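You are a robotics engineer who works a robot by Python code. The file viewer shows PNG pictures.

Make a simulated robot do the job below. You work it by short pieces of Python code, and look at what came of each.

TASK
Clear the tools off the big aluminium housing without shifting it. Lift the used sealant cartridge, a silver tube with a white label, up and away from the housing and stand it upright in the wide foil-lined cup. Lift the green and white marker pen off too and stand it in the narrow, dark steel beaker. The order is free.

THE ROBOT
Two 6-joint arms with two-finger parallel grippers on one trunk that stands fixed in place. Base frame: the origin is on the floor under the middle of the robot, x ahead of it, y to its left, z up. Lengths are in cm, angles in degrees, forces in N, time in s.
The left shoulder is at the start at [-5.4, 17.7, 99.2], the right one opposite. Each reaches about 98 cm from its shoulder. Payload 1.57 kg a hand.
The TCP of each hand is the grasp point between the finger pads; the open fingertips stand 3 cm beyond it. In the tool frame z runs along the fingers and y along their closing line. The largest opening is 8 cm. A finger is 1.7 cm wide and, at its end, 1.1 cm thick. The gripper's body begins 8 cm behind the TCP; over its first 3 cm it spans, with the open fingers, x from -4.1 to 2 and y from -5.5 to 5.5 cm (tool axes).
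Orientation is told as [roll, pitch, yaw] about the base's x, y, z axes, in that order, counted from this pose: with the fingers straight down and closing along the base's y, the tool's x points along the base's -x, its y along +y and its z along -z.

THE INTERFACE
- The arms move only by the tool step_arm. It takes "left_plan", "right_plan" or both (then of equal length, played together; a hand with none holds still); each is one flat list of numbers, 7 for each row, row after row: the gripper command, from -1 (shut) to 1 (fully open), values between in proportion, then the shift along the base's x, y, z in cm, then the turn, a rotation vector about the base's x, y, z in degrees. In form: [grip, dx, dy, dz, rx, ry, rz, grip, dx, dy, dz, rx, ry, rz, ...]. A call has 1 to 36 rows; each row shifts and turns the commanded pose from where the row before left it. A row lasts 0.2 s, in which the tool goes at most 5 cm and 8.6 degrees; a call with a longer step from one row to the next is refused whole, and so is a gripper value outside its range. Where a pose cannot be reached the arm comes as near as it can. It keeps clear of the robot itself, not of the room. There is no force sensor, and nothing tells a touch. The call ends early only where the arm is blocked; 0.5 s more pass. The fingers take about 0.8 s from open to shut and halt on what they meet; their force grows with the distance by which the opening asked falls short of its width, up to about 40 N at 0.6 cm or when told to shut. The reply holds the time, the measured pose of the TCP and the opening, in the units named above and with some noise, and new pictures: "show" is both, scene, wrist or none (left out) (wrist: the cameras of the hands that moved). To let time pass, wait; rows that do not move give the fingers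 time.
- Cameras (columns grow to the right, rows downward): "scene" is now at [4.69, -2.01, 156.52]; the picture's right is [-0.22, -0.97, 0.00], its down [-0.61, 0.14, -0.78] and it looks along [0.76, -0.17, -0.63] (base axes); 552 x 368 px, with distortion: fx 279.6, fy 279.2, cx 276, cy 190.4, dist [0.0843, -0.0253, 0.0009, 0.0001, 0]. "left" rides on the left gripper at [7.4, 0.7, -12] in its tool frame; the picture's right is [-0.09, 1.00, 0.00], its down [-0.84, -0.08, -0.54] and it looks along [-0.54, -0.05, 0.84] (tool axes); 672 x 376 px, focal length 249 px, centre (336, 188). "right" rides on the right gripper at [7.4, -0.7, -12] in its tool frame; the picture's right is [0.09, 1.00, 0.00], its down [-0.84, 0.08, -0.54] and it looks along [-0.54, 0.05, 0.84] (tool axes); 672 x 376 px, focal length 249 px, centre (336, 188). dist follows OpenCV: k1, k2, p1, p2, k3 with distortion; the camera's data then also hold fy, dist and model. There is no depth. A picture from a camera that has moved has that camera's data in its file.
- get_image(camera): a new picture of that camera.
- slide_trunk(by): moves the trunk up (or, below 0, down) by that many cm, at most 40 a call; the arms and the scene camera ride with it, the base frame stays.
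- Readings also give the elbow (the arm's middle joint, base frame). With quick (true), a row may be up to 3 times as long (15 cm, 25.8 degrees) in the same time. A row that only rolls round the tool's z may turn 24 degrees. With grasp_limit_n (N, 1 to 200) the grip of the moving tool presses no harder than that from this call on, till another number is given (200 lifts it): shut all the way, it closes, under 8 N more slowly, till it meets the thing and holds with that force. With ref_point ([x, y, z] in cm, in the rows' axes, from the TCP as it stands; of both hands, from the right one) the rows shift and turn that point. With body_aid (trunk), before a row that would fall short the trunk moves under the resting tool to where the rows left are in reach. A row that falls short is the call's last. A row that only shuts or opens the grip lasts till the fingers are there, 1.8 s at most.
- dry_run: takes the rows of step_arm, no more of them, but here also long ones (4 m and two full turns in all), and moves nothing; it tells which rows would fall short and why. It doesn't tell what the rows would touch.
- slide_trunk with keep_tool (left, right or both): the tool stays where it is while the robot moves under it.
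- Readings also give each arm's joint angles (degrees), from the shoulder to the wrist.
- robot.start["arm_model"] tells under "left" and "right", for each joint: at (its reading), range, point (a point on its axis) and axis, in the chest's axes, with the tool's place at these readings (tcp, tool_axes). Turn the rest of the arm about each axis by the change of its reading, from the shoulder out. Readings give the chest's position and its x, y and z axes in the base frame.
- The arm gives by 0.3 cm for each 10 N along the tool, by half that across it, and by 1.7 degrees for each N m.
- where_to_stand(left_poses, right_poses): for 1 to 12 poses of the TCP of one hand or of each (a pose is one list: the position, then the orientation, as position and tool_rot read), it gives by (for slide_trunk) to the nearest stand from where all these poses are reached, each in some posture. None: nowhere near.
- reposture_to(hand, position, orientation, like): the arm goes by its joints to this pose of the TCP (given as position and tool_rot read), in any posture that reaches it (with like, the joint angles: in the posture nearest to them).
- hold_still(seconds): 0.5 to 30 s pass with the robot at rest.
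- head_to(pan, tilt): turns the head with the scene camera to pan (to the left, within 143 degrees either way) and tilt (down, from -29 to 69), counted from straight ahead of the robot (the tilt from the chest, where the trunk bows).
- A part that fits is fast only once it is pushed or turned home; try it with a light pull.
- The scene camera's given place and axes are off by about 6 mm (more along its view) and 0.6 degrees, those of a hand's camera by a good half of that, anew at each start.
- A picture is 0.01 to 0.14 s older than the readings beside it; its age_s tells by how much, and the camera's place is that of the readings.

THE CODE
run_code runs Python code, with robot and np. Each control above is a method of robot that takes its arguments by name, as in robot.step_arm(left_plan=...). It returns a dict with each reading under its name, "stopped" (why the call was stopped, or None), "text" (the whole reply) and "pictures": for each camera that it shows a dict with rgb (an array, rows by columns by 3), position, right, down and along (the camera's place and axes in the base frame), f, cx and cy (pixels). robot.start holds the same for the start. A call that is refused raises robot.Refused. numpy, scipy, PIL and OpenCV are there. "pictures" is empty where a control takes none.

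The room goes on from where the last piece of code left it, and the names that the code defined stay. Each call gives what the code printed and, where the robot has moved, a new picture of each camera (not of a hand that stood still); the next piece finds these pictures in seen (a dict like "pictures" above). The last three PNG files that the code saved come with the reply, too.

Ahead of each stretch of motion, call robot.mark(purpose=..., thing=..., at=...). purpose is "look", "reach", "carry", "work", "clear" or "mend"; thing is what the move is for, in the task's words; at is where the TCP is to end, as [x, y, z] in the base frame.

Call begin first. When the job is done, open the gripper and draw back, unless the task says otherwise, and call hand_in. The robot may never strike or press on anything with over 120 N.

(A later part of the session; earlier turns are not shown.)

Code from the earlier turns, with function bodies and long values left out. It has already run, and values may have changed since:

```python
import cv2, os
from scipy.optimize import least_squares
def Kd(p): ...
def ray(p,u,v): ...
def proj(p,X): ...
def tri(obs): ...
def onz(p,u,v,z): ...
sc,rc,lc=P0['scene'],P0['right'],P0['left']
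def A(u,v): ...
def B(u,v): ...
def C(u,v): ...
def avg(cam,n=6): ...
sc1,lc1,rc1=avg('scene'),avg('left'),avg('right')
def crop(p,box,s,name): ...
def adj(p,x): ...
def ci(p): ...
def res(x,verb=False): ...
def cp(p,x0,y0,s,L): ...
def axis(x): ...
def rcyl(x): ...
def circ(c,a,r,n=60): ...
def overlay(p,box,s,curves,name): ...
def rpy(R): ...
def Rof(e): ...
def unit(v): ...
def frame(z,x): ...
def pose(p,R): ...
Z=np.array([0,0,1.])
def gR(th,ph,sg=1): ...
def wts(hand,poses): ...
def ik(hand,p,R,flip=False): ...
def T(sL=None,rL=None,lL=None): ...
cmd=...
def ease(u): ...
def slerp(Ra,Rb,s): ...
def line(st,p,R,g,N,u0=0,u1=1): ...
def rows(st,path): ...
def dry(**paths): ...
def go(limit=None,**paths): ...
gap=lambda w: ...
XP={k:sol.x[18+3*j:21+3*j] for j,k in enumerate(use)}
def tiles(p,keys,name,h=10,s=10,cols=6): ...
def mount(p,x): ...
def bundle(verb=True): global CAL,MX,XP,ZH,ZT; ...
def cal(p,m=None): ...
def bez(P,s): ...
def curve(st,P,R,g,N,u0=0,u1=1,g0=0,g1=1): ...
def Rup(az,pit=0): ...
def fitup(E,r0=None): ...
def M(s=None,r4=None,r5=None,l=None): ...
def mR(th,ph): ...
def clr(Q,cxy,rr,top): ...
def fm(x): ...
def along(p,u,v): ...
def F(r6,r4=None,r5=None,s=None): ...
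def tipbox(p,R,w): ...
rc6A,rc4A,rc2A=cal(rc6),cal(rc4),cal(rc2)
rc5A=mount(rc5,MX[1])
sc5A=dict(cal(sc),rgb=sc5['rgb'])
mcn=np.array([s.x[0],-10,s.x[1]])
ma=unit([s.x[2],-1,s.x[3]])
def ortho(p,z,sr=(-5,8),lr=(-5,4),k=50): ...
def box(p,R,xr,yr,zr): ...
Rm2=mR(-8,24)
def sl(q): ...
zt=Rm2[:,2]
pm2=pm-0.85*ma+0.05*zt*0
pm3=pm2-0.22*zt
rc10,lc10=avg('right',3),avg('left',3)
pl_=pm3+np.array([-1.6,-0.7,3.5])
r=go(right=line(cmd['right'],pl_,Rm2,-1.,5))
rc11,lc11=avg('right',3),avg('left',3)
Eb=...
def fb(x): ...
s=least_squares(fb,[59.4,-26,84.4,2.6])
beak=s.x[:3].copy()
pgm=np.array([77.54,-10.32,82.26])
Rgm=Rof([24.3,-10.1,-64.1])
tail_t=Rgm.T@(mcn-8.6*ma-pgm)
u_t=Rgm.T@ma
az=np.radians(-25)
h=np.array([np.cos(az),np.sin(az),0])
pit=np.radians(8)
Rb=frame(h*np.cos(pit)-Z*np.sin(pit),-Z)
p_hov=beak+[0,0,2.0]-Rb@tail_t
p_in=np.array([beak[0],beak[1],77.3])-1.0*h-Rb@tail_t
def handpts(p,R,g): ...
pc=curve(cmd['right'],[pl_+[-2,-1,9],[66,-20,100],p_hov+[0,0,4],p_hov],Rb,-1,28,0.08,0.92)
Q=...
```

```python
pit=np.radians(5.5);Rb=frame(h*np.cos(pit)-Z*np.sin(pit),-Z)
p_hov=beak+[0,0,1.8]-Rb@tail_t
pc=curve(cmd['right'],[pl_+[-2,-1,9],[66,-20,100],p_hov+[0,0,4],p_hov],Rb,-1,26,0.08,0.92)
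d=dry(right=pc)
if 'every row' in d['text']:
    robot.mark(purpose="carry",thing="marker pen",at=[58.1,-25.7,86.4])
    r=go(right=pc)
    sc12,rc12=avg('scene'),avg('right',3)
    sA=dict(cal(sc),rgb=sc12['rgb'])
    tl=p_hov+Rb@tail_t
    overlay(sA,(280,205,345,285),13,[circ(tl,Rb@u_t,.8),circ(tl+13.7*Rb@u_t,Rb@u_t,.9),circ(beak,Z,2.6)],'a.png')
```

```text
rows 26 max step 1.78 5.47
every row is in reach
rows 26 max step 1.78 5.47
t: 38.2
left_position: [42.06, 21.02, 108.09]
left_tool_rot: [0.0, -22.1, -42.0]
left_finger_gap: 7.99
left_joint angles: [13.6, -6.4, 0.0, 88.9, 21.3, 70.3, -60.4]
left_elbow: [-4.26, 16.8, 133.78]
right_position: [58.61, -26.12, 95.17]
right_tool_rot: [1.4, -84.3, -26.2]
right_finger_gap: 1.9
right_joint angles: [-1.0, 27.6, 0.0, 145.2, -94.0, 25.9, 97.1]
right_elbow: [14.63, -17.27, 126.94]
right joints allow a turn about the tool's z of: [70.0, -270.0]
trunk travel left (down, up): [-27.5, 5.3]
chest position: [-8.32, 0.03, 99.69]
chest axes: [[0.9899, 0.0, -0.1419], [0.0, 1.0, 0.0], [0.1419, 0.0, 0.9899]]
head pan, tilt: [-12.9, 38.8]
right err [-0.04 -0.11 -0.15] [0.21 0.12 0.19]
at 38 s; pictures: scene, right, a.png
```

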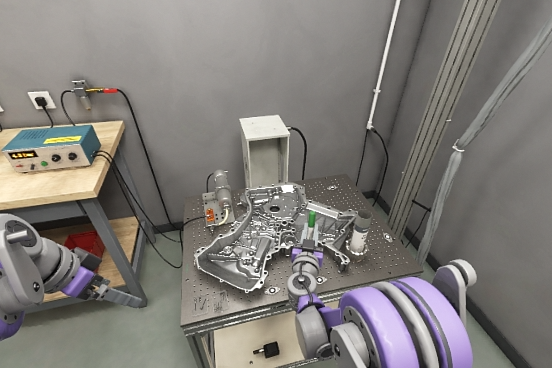

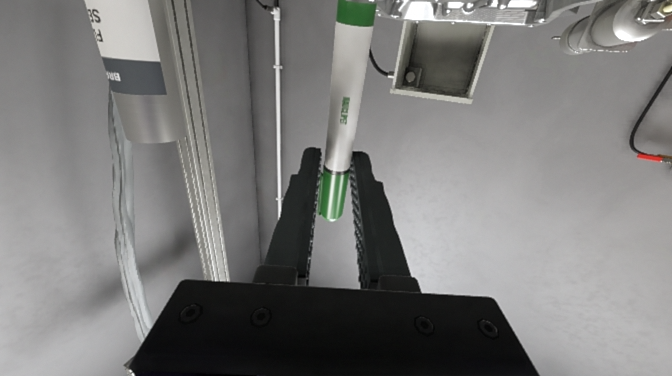

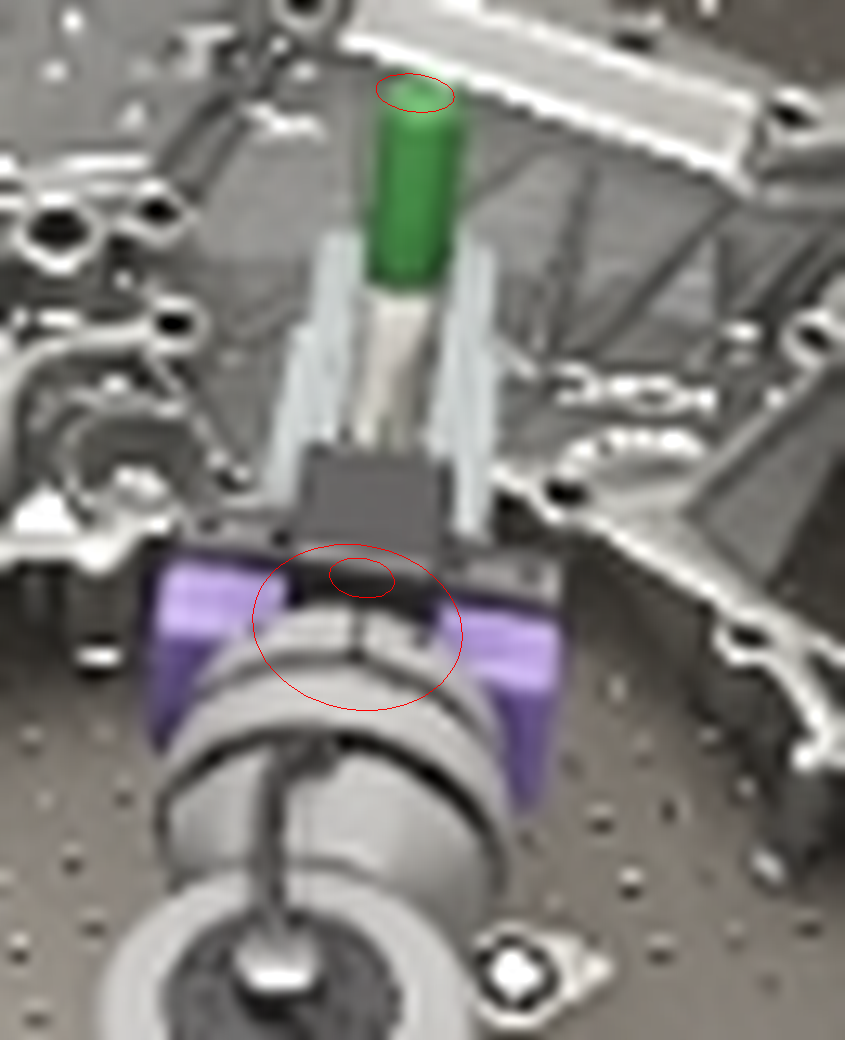

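```python
p_in=np.array([beak[0],beak[1],77.6])-0.85*h-Rb@tail_t
Q=handpts(p_in,Rb,gap(1.9));print(p_in,'rim clearance',clr(Q,beak,2.75,beak[2]),'lowest',Q[Q[:,2].argmin()],Q[Q[:,2]<80][:,0].max(),ik('right',p_in,Rb))
pd=line(cmd['right'],p_in,Rb,-1,10)
d=dry(right=pd)
if 'every row' in d['text']:
    robot.mark(purpose="carry",thing="marker pen",at=[float(v) for v in p_in])
    r=go(right=pd)
    sc13,rc13=avg('scene',3),avg('right',3)
    crop(sc13,(280,215,345,295),13,'a.png');crop(rc13,(216,0,456,240),4,'b.png')
```

```text
[ 57.88 -25.65  86.39] rim clearance 0.5 lowest [ 45.9  -22.49  77.72] 47.76019616366146 [ -1.64  43.08 159.4  -94.24  26.58  97.23  34.89]
rows 10 max step 1.39 0.0
every row is in reach
rows 10 max step 1.39 0.0
t: 40.6
left_position: [42.05, 21.02, 108.1]
left_tool_rot: [0.0, -22.1, -42.0]
left_finger_gap: 7.99
left_joint angles: [13.6, -6.4, 0.0, 88.9, 21.3, 70.3, -60.4]
left_elbow: [-4.26, 16.8, 133.78]
right_position: [57.76, -25.64, 86.25]
right_tool_rot: [1.1, -84.4, -26.0]
right_finger_gap: 1.9
right_joint angles: [-1.6, 42.9, 0.0, 159.4, -93.9, 26.5, 97.0]
right_elbow: [21.41, -17.04, 120.96]
right joints allow a turn about the tool's z of: [70.0, -270.0]
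trunk travel left (down, up): [-27.5, 5.3]
chest position: [-8.32, 0.03, 99.68]
chest axes: [[0.9899, 0.0, -0.1418], [0.0, 1.0, 0.0], [0.1418, 0.0, 0.9899]]
head pan, tilt: [-12.9, 38.8]
right err [-0.12  0.01 -0.14] [0.14 0.04 0.09]
at 41 s; pictures: scene, right, a.png, b.png
```

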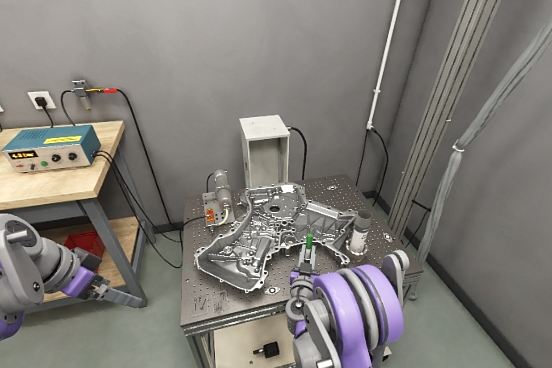

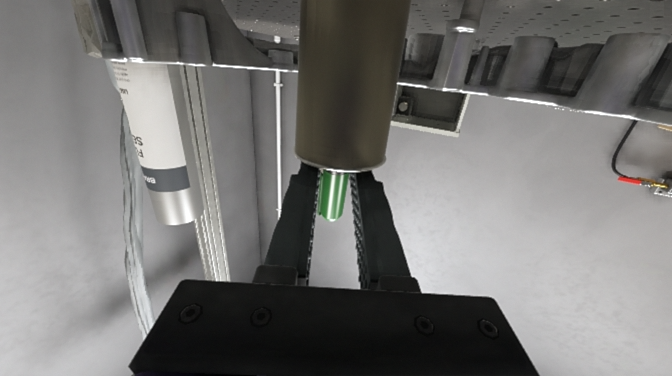

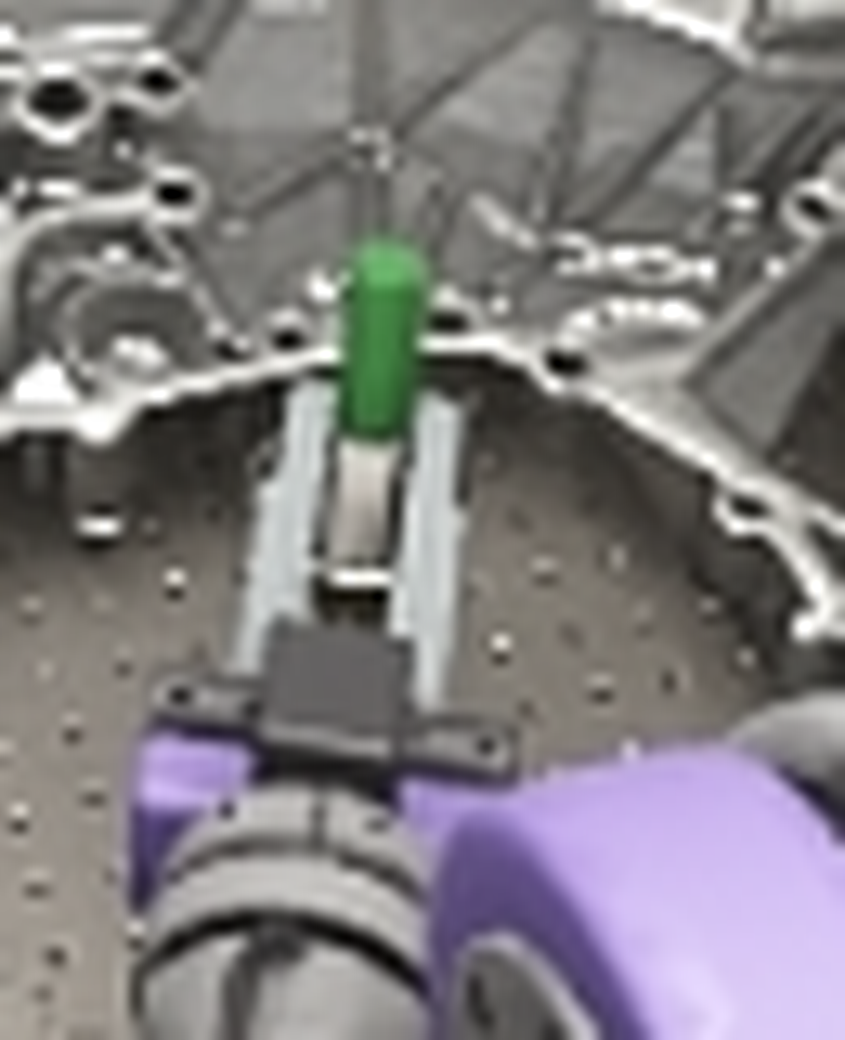

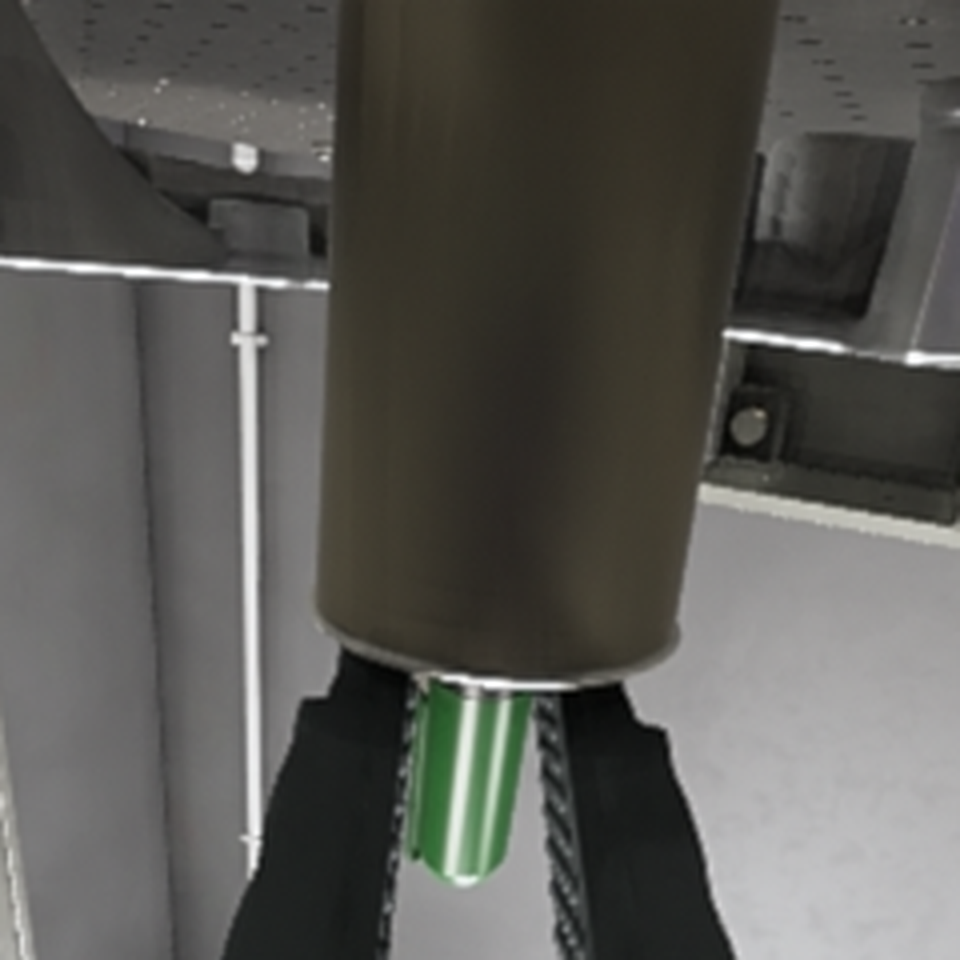

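```python
pout=p_in-10*h+[0,0,12]
robot.mark(purpose="clear",thing="marker pen",at=[float(v) for v in pout])
po=[[p_in,Rb,gap(1.95)],[p_in,Rb,gap(2.3)],[p_in,Rb,gap(2.9)],[p_in+[0,0,.1],Rb,gap(3.8)],[p_in+[0,0,.3],Rb,gap(4.8)]]
po+=curve(po[-1],[p_in-6*h+[0,0,3],pout],Rb,1.,10,0,1,0,0.7)
d=dry(right=po)
if 'every row' in d['text']:
    r=go(right=po)
    sc14,rc14,lc14=avg('scene'),avg('right',3),avg('left',3)
    crop(sc14,(180,170,400,310),6,'a.png')
    D=np.hstack([sc1['rgb'][170:310,180:400],sc14['rgb'][170:310,180:400]]);crop(D,(0,0,440,140),3.5,'b.png')
```

```text
rows 15 max step 2.43 0.0
every row is in reach
rows 15 max step 2.43 0.0
t: 44.2
left_position: [42.05, 21.02, 108.1]
left_tool_rot: [0.0, -22.1, -42.0]
left_finger_gap: 7.99
left_joint angles: [13.6, -6.4, 0.0, 88.9, 21.3, 70.3, -60.4]
left_elbow: [-4.26, 16.8, 133.78]
right_position: [48.67, -21.35, 98.24]
right_tool_rot: [1.8, -84.6, -26.8]
right_finger_gap: 7.79
right_joint angles: [-9.3, 13.9, 0.0, 149.6, -93.5, 34.1, 96.5]
right_elbow: [7.25, -16.25, 131.17]
right joints allow a turn about the tool's z of: [70.0, -260.0]
trunk travel left (down, up): [-27.5, 5.3]
chest position: [-8.32, 0.03, 99.69]
chest axes: [[0.9899, 0.0, -0.1418], [0.0, 1.0, 0.0], [0.1418, 0.0, 0.9899]]
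head pan, tilt: [-12.9, 38.8]
right err [-0.14  0.07 -0.15] [ 0.11 -0.16 -0.01]
at 44 s; pictures: scene, right, a.png, b.png
```

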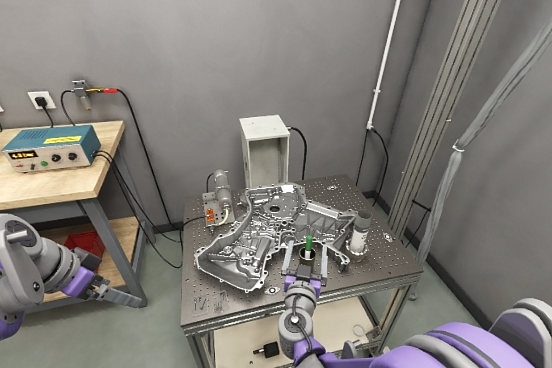

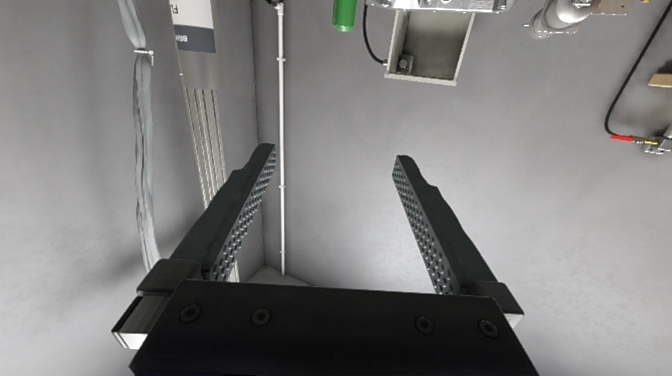

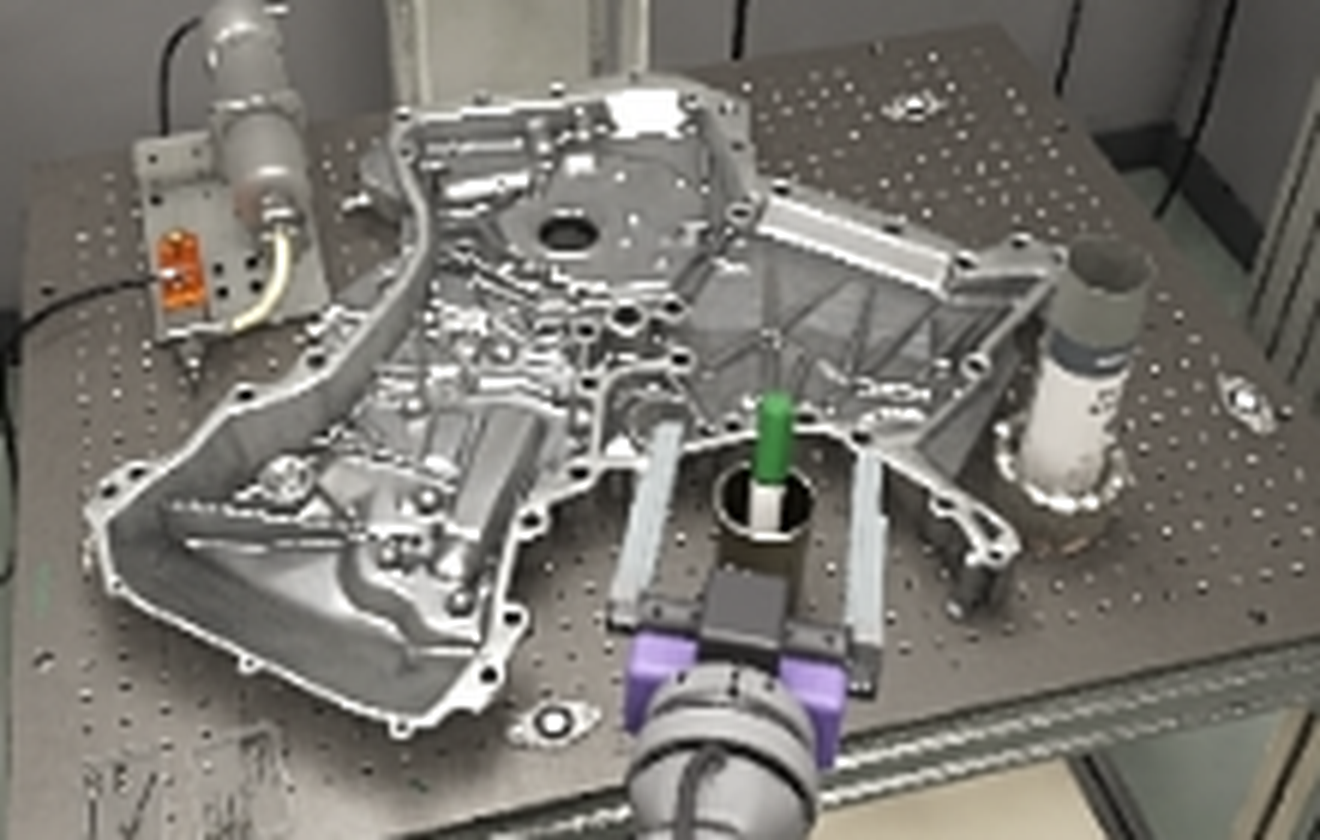

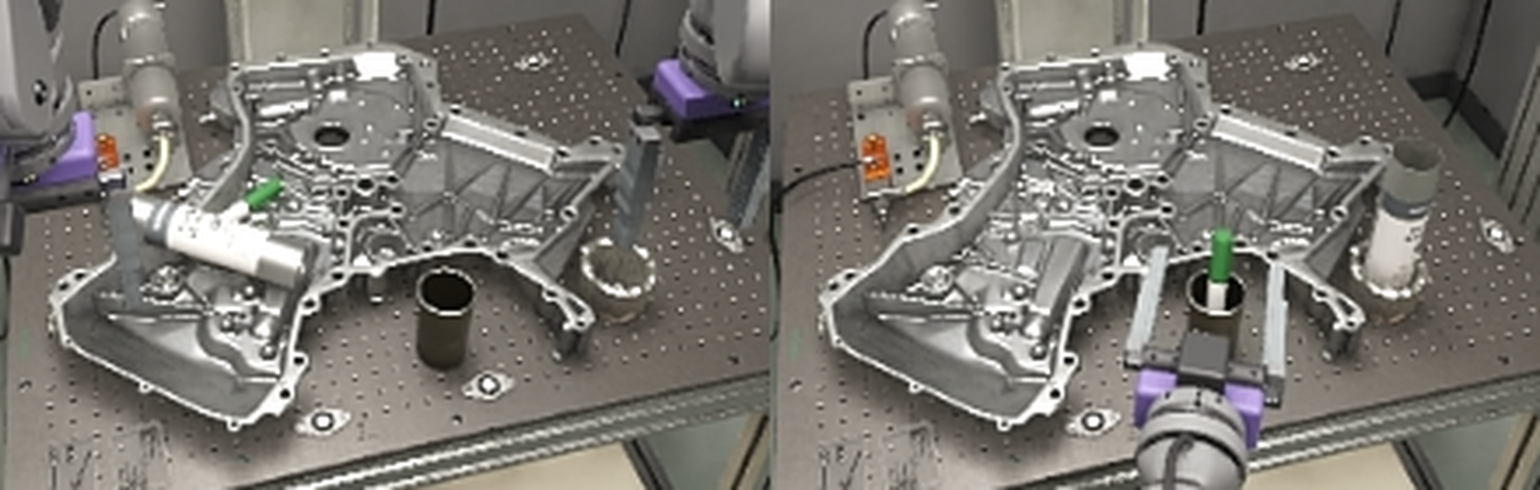

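```python
g=lambda p:cv2.cvtColor(p['rgb'],cv2.COLOR_RGB2GRAY).astype(np.float32)
def shift(box,a_=sc1,b_=sc14):
    x0,y0,x1,y1=box;w=np.eye(2,3,dtype=np.float32)
    cc,w=cv2.findTransformECC(g(a_)[y0:y1,x0:x1],g(b_)[y0:y1,x0:x1],w,cv2.MOTION_TRANSLATION,(3,100,1e-5),None,1);return round(cc,2),w[:,2]
for k,b in dict(housing_far=(255,182,305,215),housing_near=(215,265,270,293),housing_right=(300,200,345,228),table=(320,178,350,196),cup=(346,252,366,262)).items():print(k,shift(b))
sA=dict(cal(sc),rgb=sc14['rgb'])
overlay(sA,(285,200,380,280),11,[circ(beak,Z,2.6),circ(XP['cup'],Z,3.7),circ(np.array([*XP['cup'][:2],96.3]),Z,2.25)],'a.png')
```

```text
housing_far (0.99, array([ 0.04, -0.02], dtype=float32))
housing_near (1.0, array([ 0.04, -0.02], dtype=float32))
housing_right (0.99, array([ 0.03, -0.02], dtype=float32))
table (0.99, array([0.03, 0.02], dtype=float32))
cup (0.93, array([0.08, 0.33], dtype=float32))
at 44 s; pictures: a.png
```

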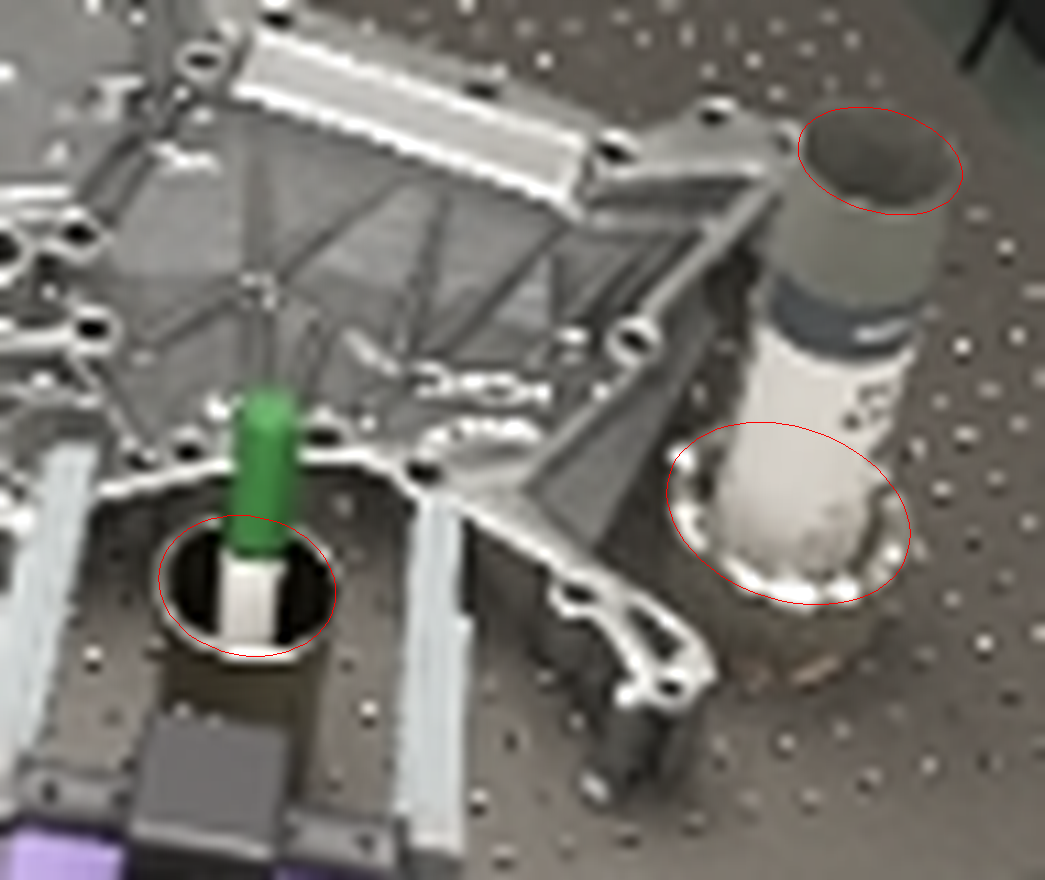

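Request:
hand_in()

```text
Handed in.
```

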